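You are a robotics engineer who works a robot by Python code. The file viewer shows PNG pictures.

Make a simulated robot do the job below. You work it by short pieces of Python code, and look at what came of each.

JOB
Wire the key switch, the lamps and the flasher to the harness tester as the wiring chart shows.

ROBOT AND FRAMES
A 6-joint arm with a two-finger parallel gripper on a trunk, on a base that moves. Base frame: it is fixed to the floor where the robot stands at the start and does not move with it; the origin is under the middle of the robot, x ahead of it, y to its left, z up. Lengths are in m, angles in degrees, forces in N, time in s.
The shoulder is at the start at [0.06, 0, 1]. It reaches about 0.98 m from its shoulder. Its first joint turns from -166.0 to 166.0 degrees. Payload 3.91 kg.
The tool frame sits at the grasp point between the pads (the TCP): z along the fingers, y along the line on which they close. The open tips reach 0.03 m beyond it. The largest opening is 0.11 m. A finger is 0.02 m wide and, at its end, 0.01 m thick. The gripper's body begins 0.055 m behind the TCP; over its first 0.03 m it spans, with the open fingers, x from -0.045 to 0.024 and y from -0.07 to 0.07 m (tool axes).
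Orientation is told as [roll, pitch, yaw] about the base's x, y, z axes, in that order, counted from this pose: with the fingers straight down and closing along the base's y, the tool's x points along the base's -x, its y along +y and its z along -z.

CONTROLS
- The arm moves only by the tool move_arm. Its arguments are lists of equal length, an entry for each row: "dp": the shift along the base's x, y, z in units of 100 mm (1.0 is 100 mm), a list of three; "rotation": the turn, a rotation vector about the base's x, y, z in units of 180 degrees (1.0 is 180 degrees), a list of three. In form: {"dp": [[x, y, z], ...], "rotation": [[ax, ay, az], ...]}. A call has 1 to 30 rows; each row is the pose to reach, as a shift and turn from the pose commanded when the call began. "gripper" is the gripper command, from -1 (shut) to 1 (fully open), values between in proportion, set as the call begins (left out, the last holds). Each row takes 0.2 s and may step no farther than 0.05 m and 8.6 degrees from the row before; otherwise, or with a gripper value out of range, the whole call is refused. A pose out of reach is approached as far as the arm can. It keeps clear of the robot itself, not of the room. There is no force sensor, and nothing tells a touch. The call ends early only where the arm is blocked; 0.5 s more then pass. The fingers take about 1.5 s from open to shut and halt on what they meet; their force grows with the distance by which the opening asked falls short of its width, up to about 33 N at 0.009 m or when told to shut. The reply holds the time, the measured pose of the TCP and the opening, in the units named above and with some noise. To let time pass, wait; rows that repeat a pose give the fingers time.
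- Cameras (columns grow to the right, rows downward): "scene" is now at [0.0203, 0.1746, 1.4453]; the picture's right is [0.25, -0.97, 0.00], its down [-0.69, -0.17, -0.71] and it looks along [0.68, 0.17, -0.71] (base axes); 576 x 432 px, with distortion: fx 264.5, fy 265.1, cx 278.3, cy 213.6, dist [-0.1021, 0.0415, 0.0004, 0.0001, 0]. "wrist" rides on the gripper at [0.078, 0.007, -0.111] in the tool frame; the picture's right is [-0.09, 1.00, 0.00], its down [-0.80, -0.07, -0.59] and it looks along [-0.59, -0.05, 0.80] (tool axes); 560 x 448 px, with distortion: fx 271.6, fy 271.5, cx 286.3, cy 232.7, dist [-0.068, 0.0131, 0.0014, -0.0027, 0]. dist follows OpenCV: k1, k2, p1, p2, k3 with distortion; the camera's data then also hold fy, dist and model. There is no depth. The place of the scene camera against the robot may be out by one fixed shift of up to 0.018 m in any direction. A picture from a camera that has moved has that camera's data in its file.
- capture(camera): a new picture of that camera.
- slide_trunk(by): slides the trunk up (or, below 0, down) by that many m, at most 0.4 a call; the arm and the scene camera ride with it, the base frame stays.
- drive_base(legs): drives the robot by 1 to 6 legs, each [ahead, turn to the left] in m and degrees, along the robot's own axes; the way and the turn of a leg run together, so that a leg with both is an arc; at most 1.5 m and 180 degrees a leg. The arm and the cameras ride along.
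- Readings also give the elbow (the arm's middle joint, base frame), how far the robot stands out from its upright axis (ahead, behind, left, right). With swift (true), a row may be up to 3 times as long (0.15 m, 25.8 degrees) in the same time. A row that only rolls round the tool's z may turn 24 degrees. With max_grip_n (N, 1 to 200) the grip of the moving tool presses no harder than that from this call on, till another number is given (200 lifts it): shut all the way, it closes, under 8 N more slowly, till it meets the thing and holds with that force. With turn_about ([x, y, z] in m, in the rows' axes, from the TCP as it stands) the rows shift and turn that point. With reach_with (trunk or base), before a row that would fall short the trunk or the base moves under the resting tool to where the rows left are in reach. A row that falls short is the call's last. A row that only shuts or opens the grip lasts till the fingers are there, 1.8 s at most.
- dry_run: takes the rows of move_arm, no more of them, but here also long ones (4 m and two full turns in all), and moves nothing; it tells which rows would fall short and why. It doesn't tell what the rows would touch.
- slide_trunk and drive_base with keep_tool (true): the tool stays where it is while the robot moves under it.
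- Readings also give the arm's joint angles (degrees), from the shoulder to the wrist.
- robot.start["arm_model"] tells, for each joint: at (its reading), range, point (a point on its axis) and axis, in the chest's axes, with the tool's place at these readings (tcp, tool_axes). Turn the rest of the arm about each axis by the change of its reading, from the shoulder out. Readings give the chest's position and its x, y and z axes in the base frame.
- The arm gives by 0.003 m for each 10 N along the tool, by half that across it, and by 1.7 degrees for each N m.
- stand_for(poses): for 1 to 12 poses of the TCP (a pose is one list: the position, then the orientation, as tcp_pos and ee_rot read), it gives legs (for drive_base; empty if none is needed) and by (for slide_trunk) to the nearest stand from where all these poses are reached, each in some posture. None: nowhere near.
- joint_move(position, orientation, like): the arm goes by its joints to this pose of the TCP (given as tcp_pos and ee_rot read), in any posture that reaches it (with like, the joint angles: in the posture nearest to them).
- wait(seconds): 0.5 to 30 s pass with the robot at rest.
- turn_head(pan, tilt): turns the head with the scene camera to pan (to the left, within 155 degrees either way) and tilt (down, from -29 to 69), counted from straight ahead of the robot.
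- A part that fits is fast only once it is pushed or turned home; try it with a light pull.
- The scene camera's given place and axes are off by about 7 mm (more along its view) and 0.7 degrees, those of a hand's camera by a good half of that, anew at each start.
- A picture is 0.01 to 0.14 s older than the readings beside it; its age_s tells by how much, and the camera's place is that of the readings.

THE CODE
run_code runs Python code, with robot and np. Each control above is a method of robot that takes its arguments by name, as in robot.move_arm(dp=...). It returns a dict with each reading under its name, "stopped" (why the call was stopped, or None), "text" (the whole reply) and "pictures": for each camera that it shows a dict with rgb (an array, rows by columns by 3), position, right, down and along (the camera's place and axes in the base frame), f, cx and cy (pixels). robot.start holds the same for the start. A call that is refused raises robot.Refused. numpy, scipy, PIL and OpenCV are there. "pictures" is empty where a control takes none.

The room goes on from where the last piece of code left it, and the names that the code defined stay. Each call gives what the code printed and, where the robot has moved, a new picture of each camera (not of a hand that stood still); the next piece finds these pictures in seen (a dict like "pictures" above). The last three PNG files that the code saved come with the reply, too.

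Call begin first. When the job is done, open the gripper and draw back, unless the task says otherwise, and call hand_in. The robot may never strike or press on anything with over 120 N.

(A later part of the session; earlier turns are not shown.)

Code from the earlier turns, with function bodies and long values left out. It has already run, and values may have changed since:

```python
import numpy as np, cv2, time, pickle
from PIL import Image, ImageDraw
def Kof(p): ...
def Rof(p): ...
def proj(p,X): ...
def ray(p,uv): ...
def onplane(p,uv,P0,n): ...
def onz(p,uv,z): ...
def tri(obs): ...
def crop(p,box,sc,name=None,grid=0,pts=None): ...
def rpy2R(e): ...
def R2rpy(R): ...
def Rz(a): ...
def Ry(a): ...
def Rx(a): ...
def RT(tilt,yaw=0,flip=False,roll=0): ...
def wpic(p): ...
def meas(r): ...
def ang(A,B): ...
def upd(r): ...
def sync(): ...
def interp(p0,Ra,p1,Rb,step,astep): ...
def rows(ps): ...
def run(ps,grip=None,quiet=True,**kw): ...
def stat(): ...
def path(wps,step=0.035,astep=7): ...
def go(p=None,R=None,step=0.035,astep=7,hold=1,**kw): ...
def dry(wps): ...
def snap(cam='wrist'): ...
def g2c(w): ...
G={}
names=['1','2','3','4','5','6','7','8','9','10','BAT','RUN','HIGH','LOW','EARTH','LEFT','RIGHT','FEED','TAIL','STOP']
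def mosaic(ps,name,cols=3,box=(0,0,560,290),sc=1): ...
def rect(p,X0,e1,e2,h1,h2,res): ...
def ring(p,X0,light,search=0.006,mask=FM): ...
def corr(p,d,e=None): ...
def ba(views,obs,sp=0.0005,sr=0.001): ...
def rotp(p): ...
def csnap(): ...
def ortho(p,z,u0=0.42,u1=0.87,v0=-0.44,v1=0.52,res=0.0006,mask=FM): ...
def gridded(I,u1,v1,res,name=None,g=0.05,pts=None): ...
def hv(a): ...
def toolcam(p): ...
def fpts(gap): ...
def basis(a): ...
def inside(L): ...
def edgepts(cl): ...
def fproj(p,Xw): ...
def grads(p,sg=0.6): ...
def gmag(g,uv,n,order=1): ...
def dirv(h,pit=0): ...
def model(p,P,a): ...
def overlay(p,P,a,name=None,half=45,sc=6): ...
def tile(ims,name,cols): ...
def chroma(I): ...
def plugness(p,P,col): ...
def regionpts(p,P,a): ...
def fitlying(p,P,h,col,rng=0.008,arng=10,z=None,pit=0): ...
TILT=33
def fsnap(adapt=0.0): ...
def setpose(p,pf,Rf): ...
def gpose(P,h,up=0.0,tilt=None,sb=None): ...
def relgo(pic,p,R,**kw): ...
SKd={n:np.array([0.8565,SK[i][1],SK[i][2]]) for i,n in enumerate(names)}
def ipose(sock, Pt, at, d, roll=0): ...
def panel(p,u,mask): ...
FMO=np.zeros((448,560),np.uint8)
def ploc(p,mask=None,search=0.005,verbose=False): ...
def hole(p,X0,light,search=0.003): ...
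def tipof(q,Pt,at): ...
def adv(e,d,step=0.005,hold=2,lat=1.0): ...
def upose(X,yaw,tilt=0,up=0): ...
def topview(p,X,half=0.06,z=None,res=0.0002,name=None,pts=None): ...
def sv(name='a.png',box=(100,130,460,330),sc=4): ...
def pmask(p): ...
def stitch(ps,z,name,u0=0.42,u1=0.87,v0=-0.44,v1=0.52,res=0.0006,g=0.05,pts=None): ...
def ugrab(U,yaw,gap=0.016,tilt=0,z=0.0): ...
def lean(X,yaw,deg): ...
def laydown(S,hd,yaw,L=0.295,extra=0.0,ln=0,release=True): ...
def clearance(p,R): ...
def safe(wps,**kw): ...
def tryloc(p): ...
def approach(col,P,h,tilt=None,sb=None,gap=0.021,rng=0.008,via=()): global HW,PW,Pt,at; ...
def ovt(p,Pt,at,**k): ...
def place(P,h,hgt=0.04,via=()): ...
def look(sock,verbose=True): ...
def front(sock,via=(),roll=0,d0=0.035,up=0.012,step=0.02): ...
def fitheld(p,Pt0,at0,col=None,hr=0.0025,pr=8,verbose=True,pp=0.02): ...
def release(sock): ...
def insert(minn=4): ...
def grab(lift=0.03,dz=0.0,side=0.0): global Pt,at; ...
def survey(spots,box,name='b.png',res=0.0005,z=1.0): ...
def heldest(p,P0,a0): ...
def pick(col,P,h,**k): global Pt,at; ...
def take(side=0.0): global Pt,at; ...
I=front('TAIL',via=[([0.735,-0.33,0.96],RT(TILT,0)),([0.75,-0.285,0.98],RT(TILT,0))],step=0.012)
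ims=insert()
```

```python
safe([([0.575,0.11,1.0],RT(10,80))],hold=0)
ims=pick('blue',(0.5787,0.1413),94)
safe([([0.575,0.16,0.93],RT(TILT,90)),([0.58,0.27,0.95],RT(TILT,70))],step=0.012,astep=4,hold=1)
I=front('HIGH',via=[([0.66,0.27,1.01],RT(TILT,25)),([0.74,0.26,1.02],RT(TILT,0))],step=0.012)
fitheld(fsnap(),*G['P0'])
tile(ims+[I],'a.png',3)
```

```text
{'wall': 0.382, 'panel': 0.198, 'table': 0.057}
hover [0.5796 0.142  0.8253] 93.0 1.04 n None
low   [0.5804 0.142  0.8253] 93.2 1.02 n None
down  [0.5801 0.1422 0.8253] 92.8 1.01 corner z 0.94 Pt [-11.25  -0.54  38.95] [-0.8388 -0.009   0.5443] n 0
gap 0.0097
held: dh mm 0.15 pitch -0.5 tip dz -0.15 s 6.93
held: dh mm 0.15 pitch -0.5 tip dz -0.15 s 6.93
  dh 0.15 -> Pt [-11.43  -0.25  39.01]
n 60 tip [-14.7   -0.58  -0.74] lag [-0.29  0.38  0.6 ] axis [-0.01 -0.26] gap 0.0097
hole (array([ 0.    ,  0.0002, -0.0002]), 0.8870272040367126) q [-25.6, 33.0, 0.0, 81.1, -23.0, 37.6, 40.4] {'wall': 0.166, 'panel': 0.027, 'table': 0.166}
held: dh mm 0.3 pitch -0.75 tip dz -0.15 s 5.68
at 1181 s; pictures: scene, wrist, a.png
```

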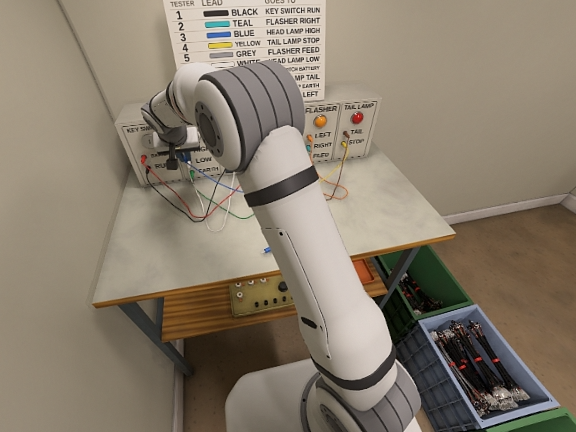

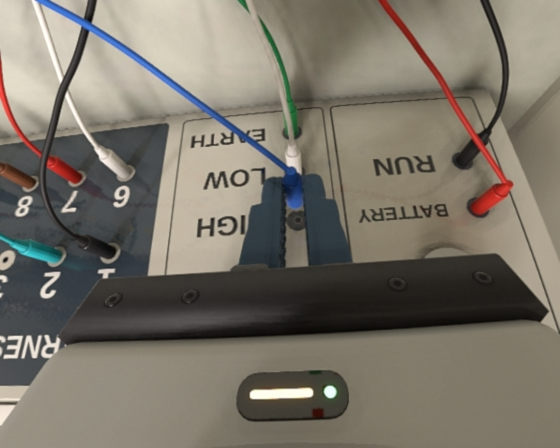

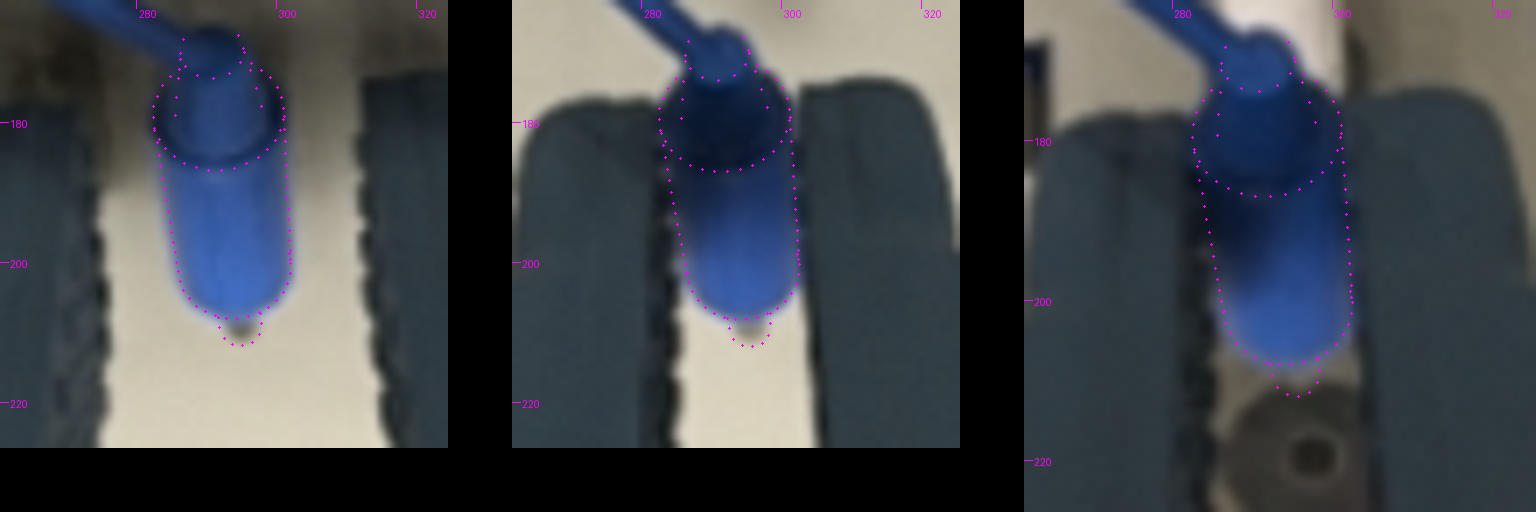

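```python
ims=insert();tile(ims,'a.png',3)
survey([(0.72,0.12),(0.72,-0.02),(0.60,0.12),(0.58,-0.06)],(0.44,0.80,-0.22,0.28),res=0.0005,z=1.03)
```

```text
n 58 tip [-4.03  0.07  0.23] lag [-1.21  0.18 -0.31] axis [-0.   -0.26] gap 0.0097
n 58 tip [ 3.89 -0.13 -0.15] lag [-0.11  0.35 -0.05] axis [ 0.  -0.3] gap 0.0097
n 57 tip [13.72 -0.09 -0.17] lag [ 2.58  0.19 -0.21] axis [-0.01 -0.68] gap 0.0097
n 57 tip [14.56 -0.08 -0.19] lag [ 3.04  0.18 -0.19] axis [-0.08 -0.72] gap 0.0097
n 57 tip [14.56 -0.06 -0.24] lag [ 4.34  0.16 -0.14] axis [-0.09 -0.94] gap 0.0097
home 14.56 corrected 14.06 after light pull 14.53 lag -2.17
at 1203 s; pictures: scene, wrist, a.png, b.png
```

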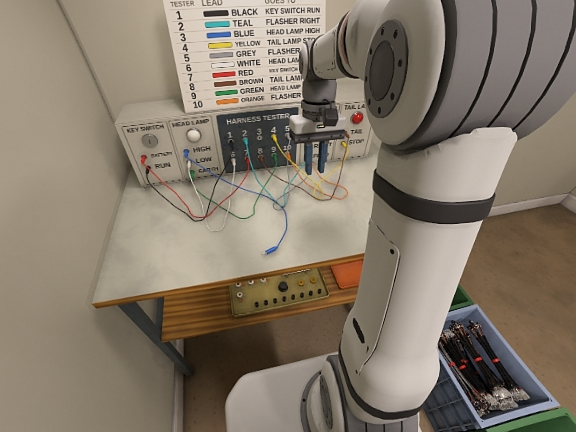

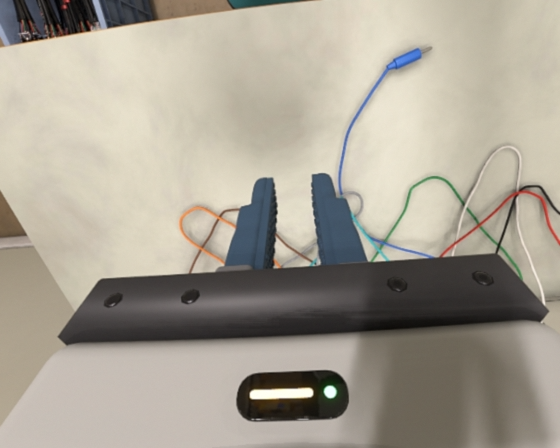

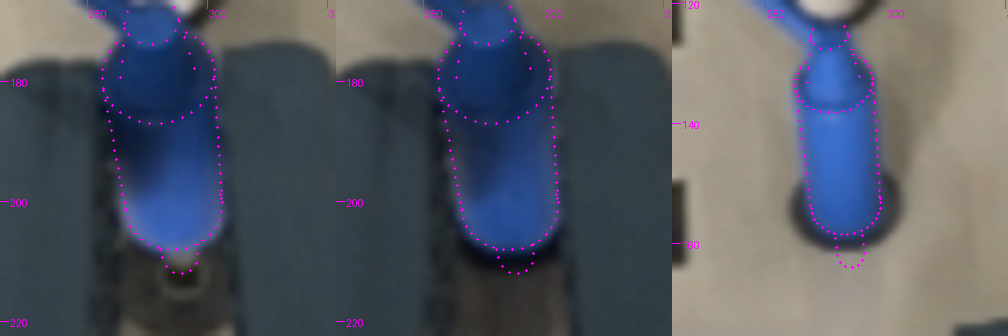

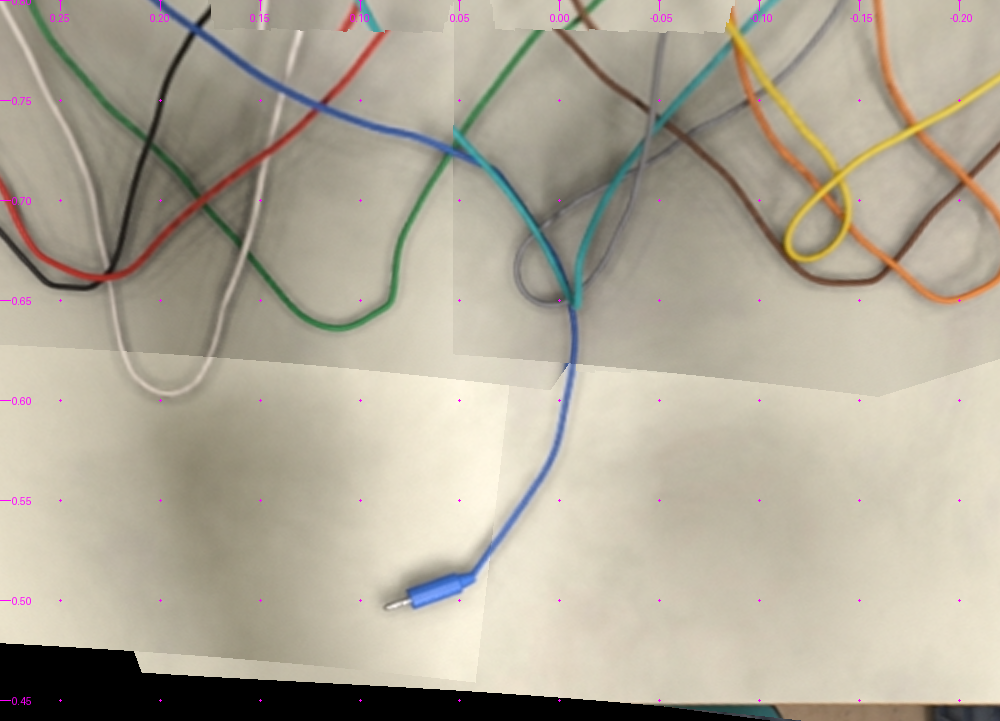

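```python
P,h,s_=fitlying(G['sv'][-1],(0.5005,0.075),108,'blue');print(P,h,s_)
safe([([0.52,0.05,1.0],RT(8,90))],hold=0)
ims=pick('blue',P,h)
safe([([0.55,0.02,0.95],RT(25,100)),([0.63,0.02,1.0],RT(15,55))],step=0.012,astep=4,hold=0)
I=front('3',via=[([0.70,0.025,1.02],RT(25,10)),([0.76,0.025,1.02],RT(TILT,0))],step=0.012,d0=0.025)
fitheld(fsnap(),*G['P0'])
tile(ims+[I],'a.png',3)
```

```text
[0.5004 0.0758 0.8253] 109.3 1.1244266821699078
{'wall': 0.432, 'panel': 0.249, 'table': 0.057}
hover [0.5006 0.0753 0.8253] 109.4 1.09 n None
low   [0.5011 0.0749 0.8253] 109.3 1.03 n None
down  [0.5009 0.0749 0.8253] 109.8 1.02 corner z 0.46 Pt [-11.93   0.66  38.9 ] [-0.8371  0.0102  0.5469] n 0
gap 0.0094
held: dh mm 0.35 pitch -0.75 tip dz -0.1 s 6.58
held: dh mm 0.35 pitch -0.75 tip dz -0.1 s 6.58
  dh 0.15 -> Pt [-12.11  -0.25  38.96]
n 72 tip [-14.31   0.05  -0.03] lag [-0.64 -0.07  0.  ] axis [-0.05  0.02] gap 0.0094
hole (array([ 0.    , -0.    , -0.0002]), 0.8921452760696411) q [-2.9, 24.2, 0.0, 93.2, -3.4, 29.5, 5.4] {'wall': 0.4, 'panel': 0.028, 'table': 0.18}
held: dh mm 0.95 pitch -0.75 tip dz 0.5 s 5.43
at 1223 s; pictures: scene, wrist, a.png
```

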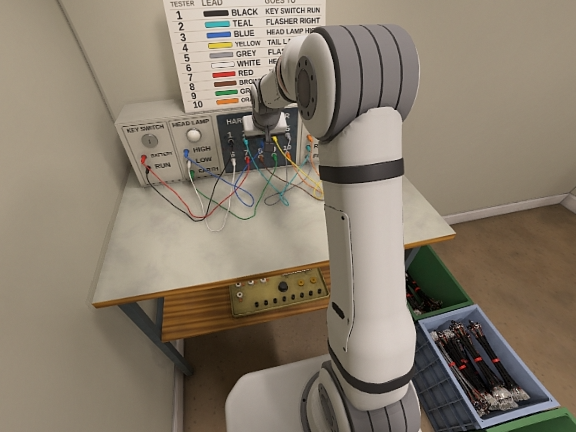

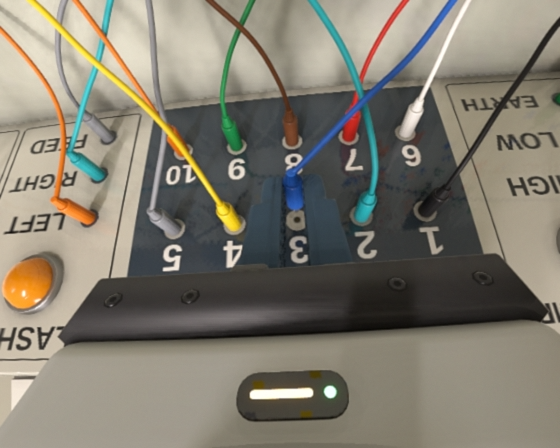

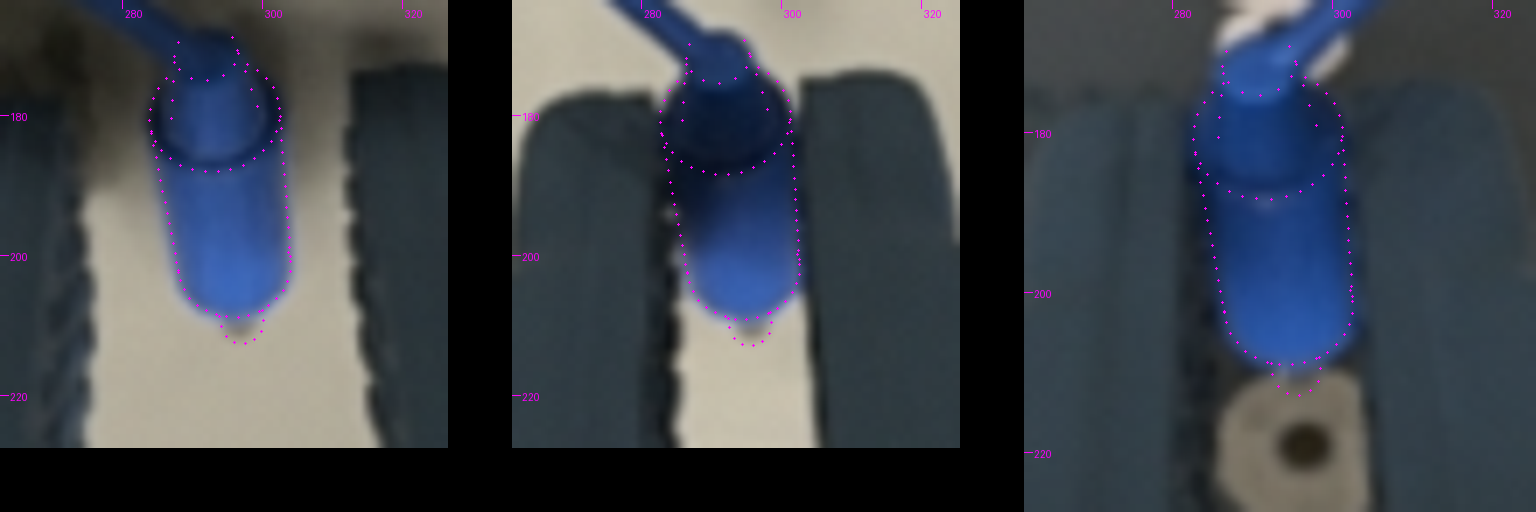

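```python
ims=insert()
safe([([0.72,0.025,1.06],RT(25))],hold=1)
chk=[]
poses=[([0.76,0.02,1.035],RT(18,0)),([0.76,0.10,1.035],RT(18,-30)),([0.75,0.27,1.03],RT(20,30)),([0.75,0.19,1.03],RT(20,35)),([0.76,-0.05,1.035],RT(18,30)),([0.76,-0.08,1.03],RT(20,-30)),([0.76,-0.2,1.03],RT(20,-30))]
for p,R in poses:
    safe([(p,R)],hold=3,step=0.025,astep=5);chk.append(ploc(fsnap(0.2)));print(chk[-1]['n'])
tile(ims,'a.png',3)
mosaic(chk,'b.png',cols=3,box=(0,0,560,280))
```

```text
n 61 tip [-4.7  -0.04 -0.07] lag [-0.31  0.17  0.49] axis [-0.04  0.02] gap 0.0094
n 49 tip [ 4.18 -0.25 -0.09] lag [0.52 0.4  0.55] axis [-0.18 -0.22] gap 0.0094
n 35 tip [14.13 -0.17 -0.14] lag [2.96 0.16 0.55] axis [-0.18 -0.4 ] gap 0.0094
n 34 tip [14.52 -0.14 -0.14] lag [3.87 0.14 0.56] axis [-0.13 -0.47] gap 0.0094
n 34 tip [14.52 -0.14 -0.18] lag [5.18 0.14 0.59] axis [-0.11 -0.75] gap 0.0094
home 14.52 corrected 14.14 after light pull 14.6 lag -2.28
83
46
38
24
50
17
33
at 1253 s; pictures: scene, wrist, a.png, b.png
```

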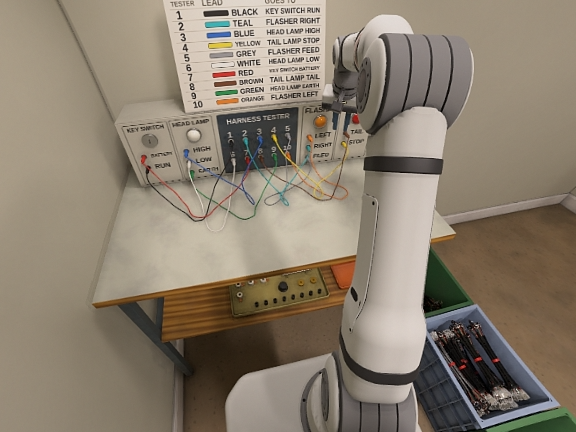

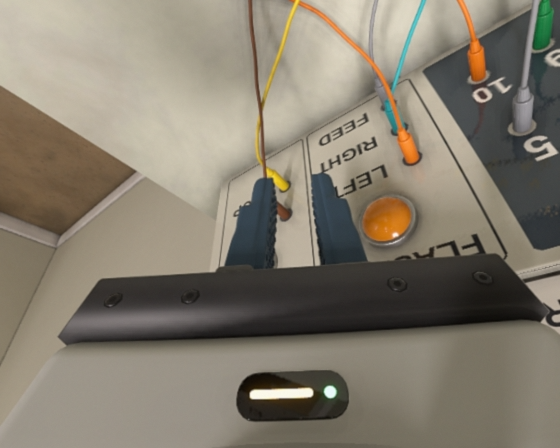

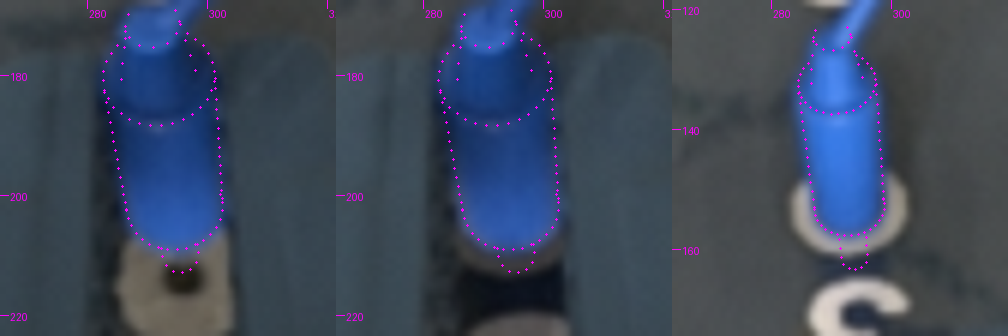

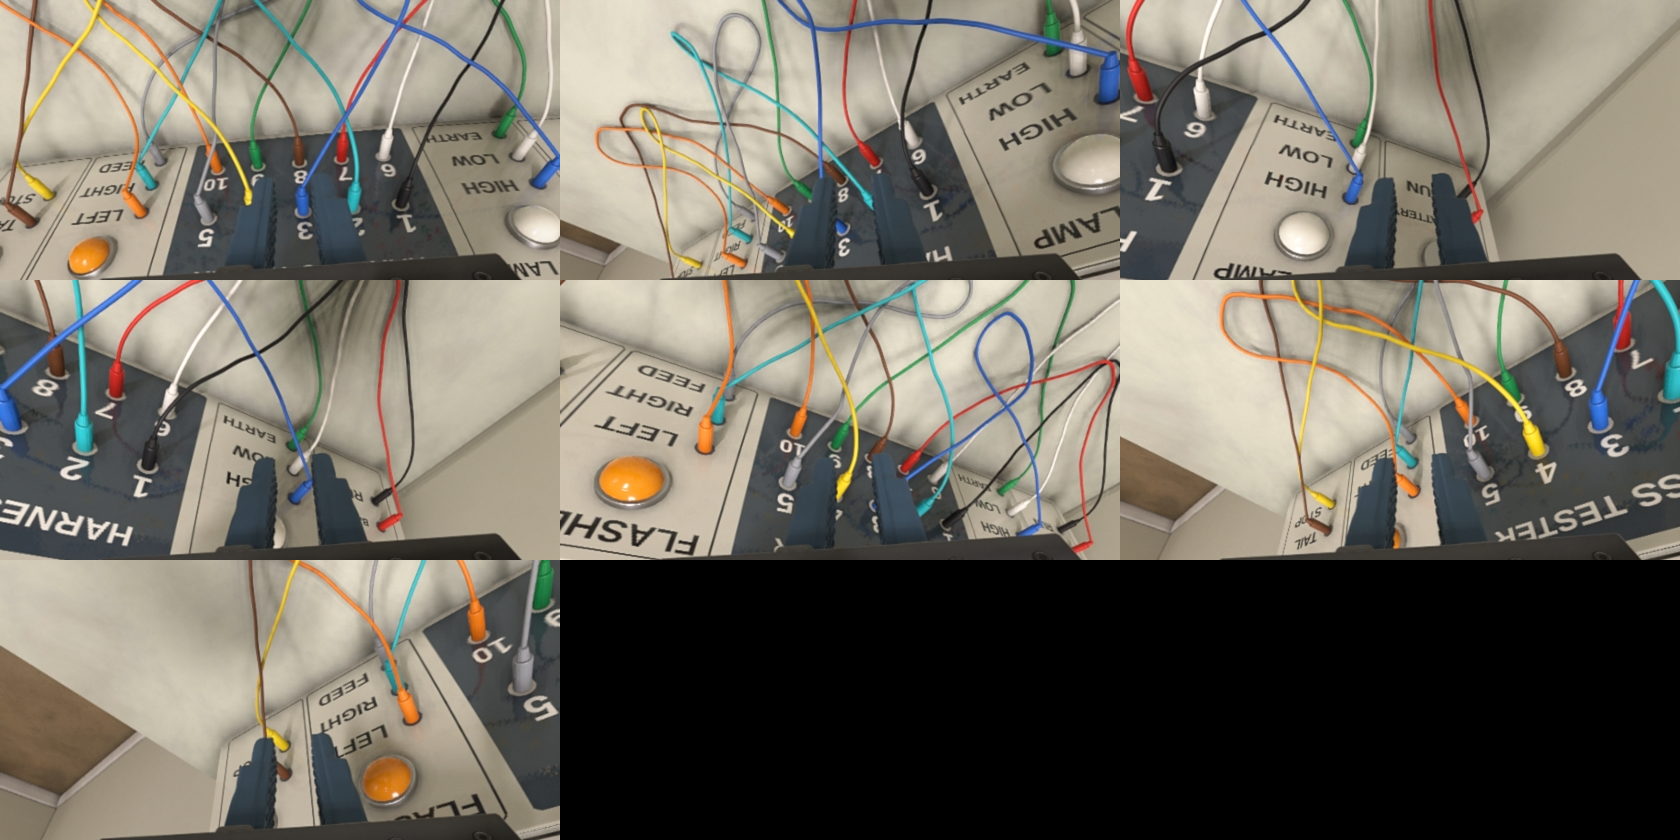

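```python
for p,R in [([0.76,-0.19,1.03],RT(20,0)),([0.74,0.1,1.05],RT(20,0)),([0.76,0.31,1.03],RT(20,0))]:
    safe([(p,R)],hold=3,step=0.025,astep=5);chk.append(ploc(fsnap(0.2)))
want={'1':'black','RUN':'black','2':'teal','RIGHT':'teal','3':'blue','HIGH':'blue','4':'yellow','STOP':'yellow','5':'grey','FEED':'grey','6':'white','LOW':'white','7':'red','BAT':'red','8':'brown','TAIL':'brown','9':'green','EARTH':'green','10':'orange','LEFT':'orange'}
ims=[];a=dirv(0)
for n in names:
    res=[]
    for k,p in enumerate(chk):
        if (SKd[n]-p['position'])@p['along']<0.05: continue
        L,uv,nn,tag=model(p,SKd[n],a);m=~np.isin(tag,['p','T'])
        if uv.min()<6 or uv[:,0].max()>553 or uv[:,1].max()>440 or FMO[uv[:,1].astype(int),uv[:,0].astype(int)].any(): continue
        g=grads(p,0.6);ds=np.arange(-0.006,0.003,0.0002)
        U=fproj(p,(SKd[n]+L[m])[None]+ds[:,None,None]*a)
        s=np.sqrt(gmag(g,U,nn[m][None])).mean(1)
        ln=np.linalg.norm(fproj(p,SKd[n])-fproj(p,SKd[n]-0.026*a))
        res.append((ln*s.max(),k,round(ds[s.argmax()]*1000,1)))
    res.sort(reverse=True);print(n,want[n],[x[2] for x in res])
    I=overlay(chk[res[0][1]],SKd[n]-0*a,a,half=32,sc=4);ImageDraw.Draw(I).text((4,240),n+' '+want[n],fill=(255,255,0));ims.append(I)
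tile(ims,'a.png',5)
```

```text
1 black [np.float64(-0.0), np.float64(0.2), np.float64(-0.0), np.float64(-0.2), np.float64(-0.0), np.float64(-0.0)]
2 teal [np.float64(-0.0), np.float64(0.2)]
3 blue [np.float64(0.6)]
4 yellow [np.float64(0.4), np.float64(0.2), np.float64(-0.0)]
5 grey [np.float64(0.2), np.float64(0.4), np.float64(0.4), np.float64(2.8), np.float64(2.8)]
6 white [np.float64(0.2), np.float64(-1.8), np.float64(-0.8), np.float64(0.2), np.float64(-2.0), np.float64(0.6), np.float64(2.6)]
7 red [np.float64(0.4), np.float64(0.2), np.float64(0.2), np.float64(-0.0)]
8 brown [np.float64(0.4), np.float64(0.2), np.float64(0.4), np.float64(0.2), np.float64(-0.0)]
9 green [np.float64(-0.0), np.float64(0.4), np.float64(-0.0)]
10 orange [np.float64(0.4), np.float64(0.4), np.float64(0.2), np.float64(-0.0), np.float64(0.4), np.float64(-0.6)]
BAT red [np.float64(0.4)]
RUN black [np.float64(2.0)]
HIGH blue [np.float64(0.4), np.float64(0.2)]
LOW white [np.float64(0.4), np.float64(0.4), np.float64(0.4), np.float64(0.6), np.float64(2.6)]
EARTH green [np.float64(0.6), np.float64(2.8), np.float64(1.4), np.float64(2.4), np.float64(1.2), np.float64(2.6)]
LEFT orange [np.float64(0.4), np.float64(0.4), np.float64(0.2), np.float64(2.2)]
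RIGHT teal [np.float64(0.6), np.float64(0.2), np.float64(1.4), np.float64(0.4), np.float64(1.8)]
FEED grey [np.float64(0.4), np.float64(2.8), np.float64(-0.4), np.float64(-0.6), np.float64(2.8), np.float64(2.8), np.float64(-2.4)]
TAIL brown [np.float64(0.6)]
STOP yellow [np.float64(0.4), np.float64(0.6), np.float64(1.6), np.float64(1.2)]
at 1261 s; pictures: scene, wrist, a.png
```

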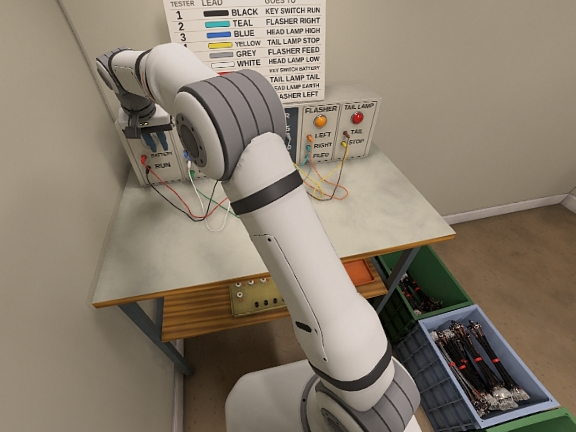

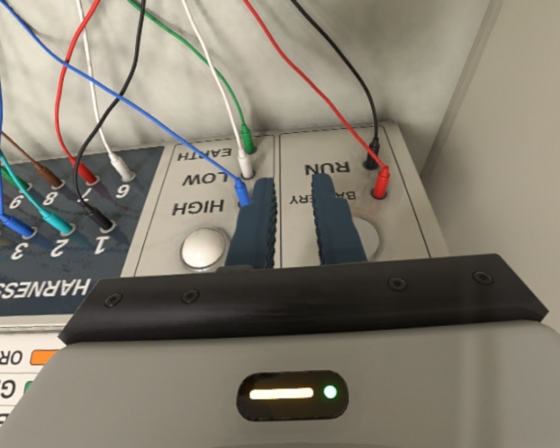

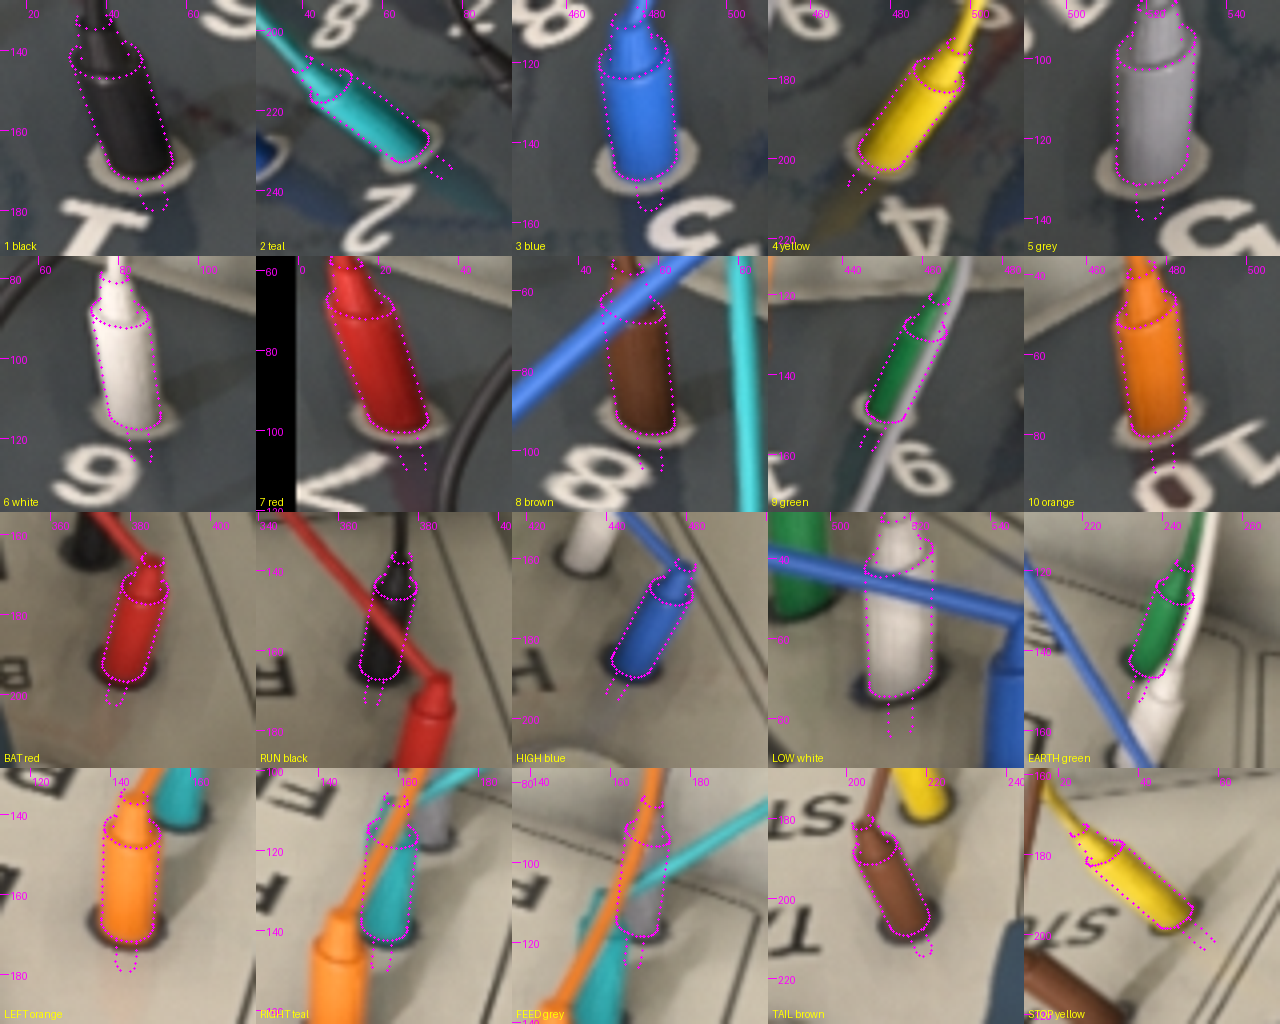

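```python
safe([([0.64,0.2,1.10],RT(15)),([0.55,-0.1,1.15],RT(10)),([0.42,-0.36,1.15],RT(0,-30))],hold=1)
go(grip=1,hold=8)
r=robot.wait(seconds=4);upd(r);print(r['text'])
p=snap('scene');crop(p,(105,0,395,250),5.5,'a.png')
```

```text
time: 1273.2
tcp_pos: [0.5372, -0.132, 1.1492]
ee_rot: [-0.2, -0.1, -3.2]
finger_gap: 0.1095
joint angles: [51.9, 6.6, 0.0, 85.0, -0.1, 88.3, -21.8]
elbow: [0.2016, 0.0275, 1.3269]
trunk travel left (down, up): [-0.358, 0.252]
robot x, y, heading: [0.0722, 0.0351, 26.8]
stands out: [0.395, 0.26, 0.263, 0.424]
chest position: [0.0718, 0.0345, 0.9332]
chest axes: [[0.892, 0.452, 0.0], [-0.452, 0.892, 0.0], [0.0, 0.0, 1.0]]
head pan, tilt: [-11.9, 45.0]
at 1273 s; pictures: scene, wrist, a.png
```

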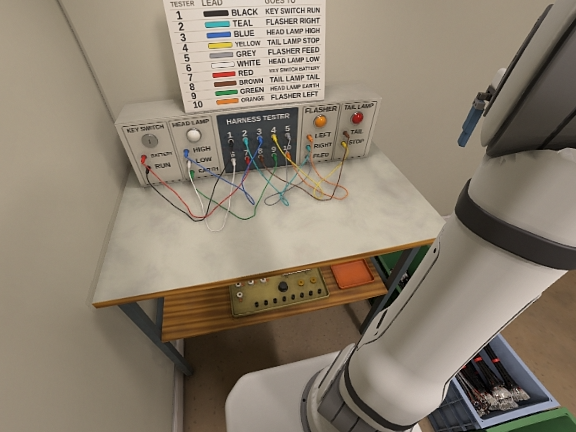

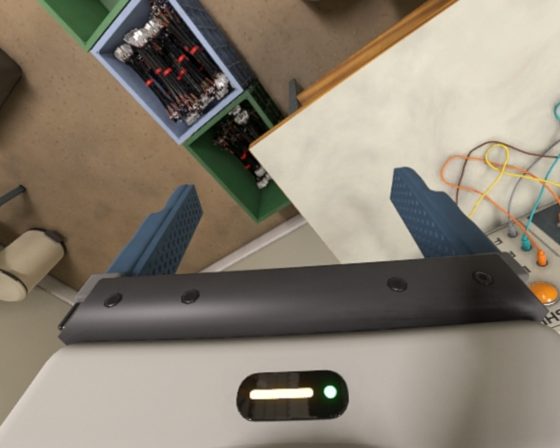

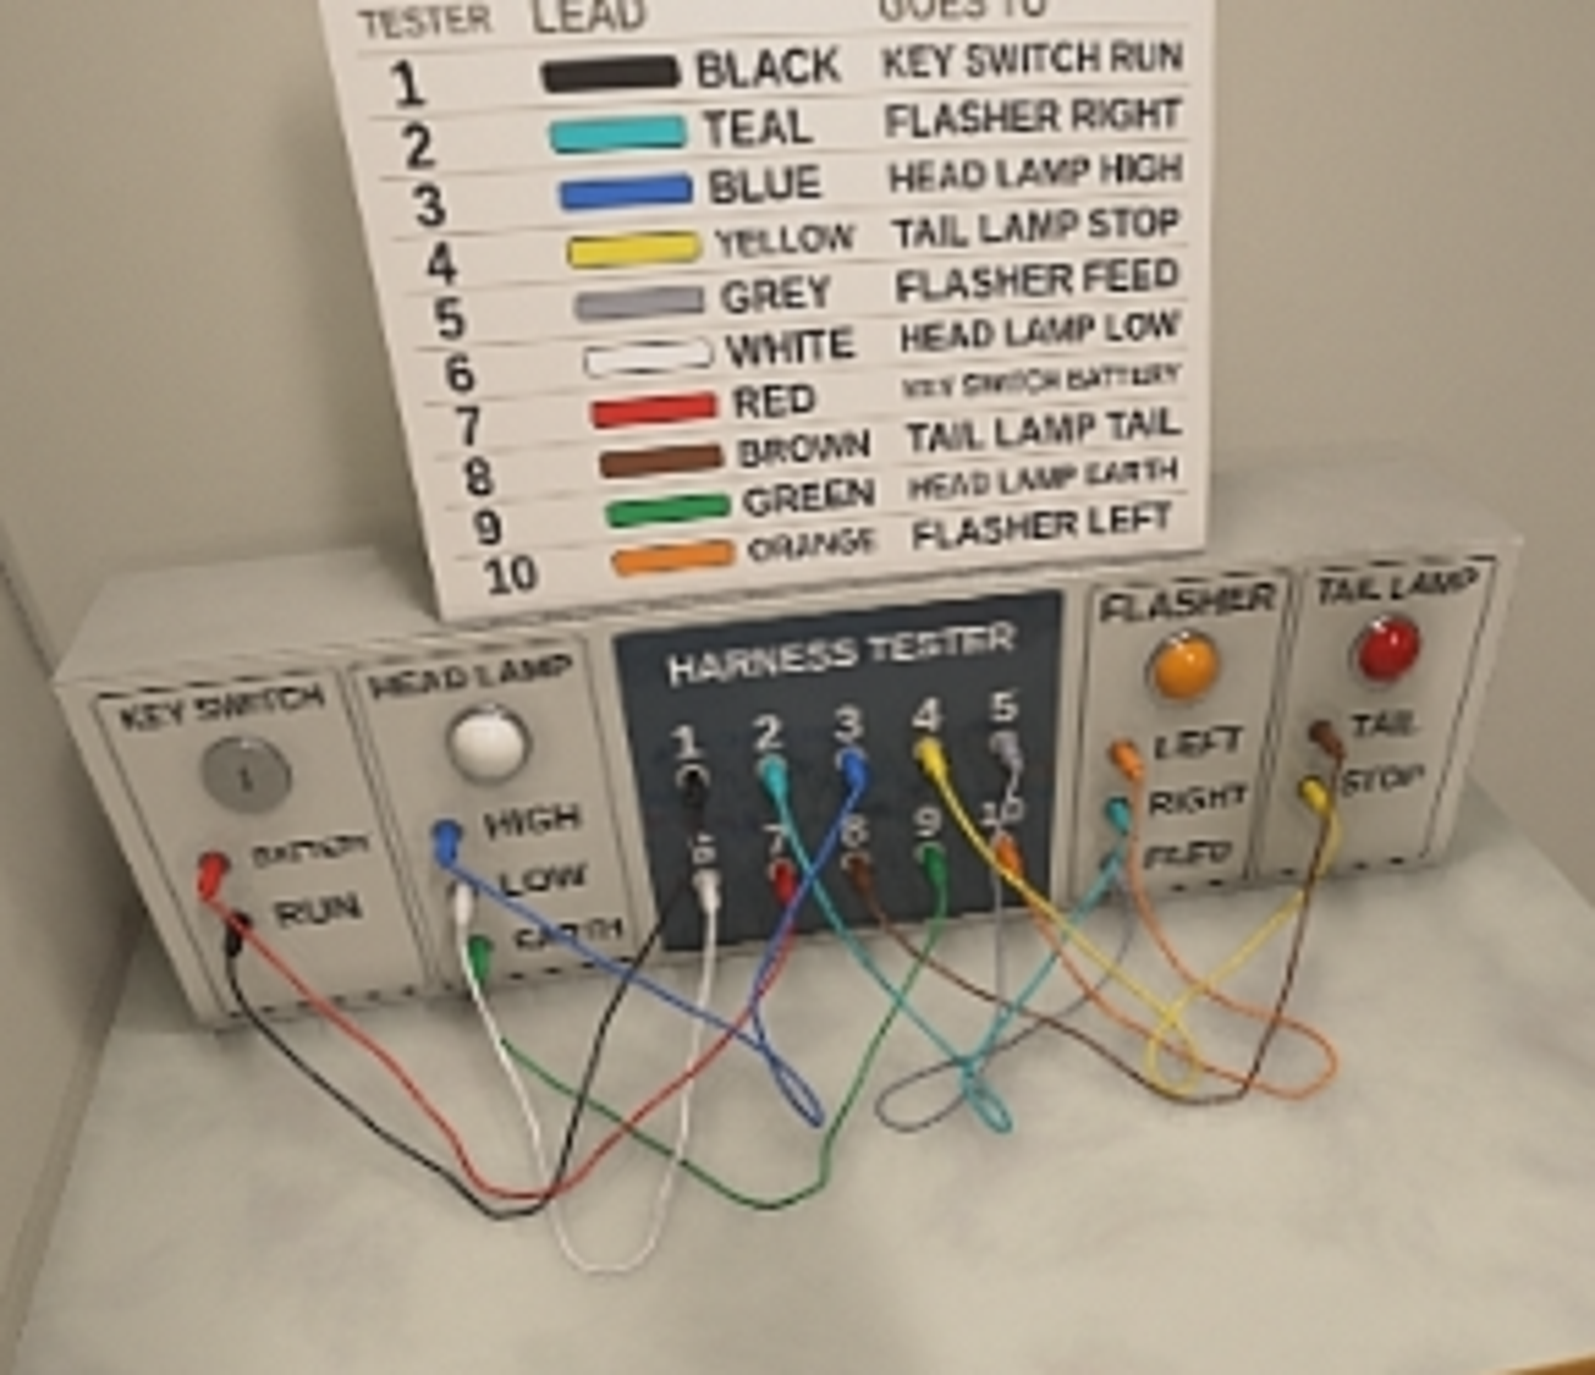

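Request:
hand_in()

```text
Handed in.
```

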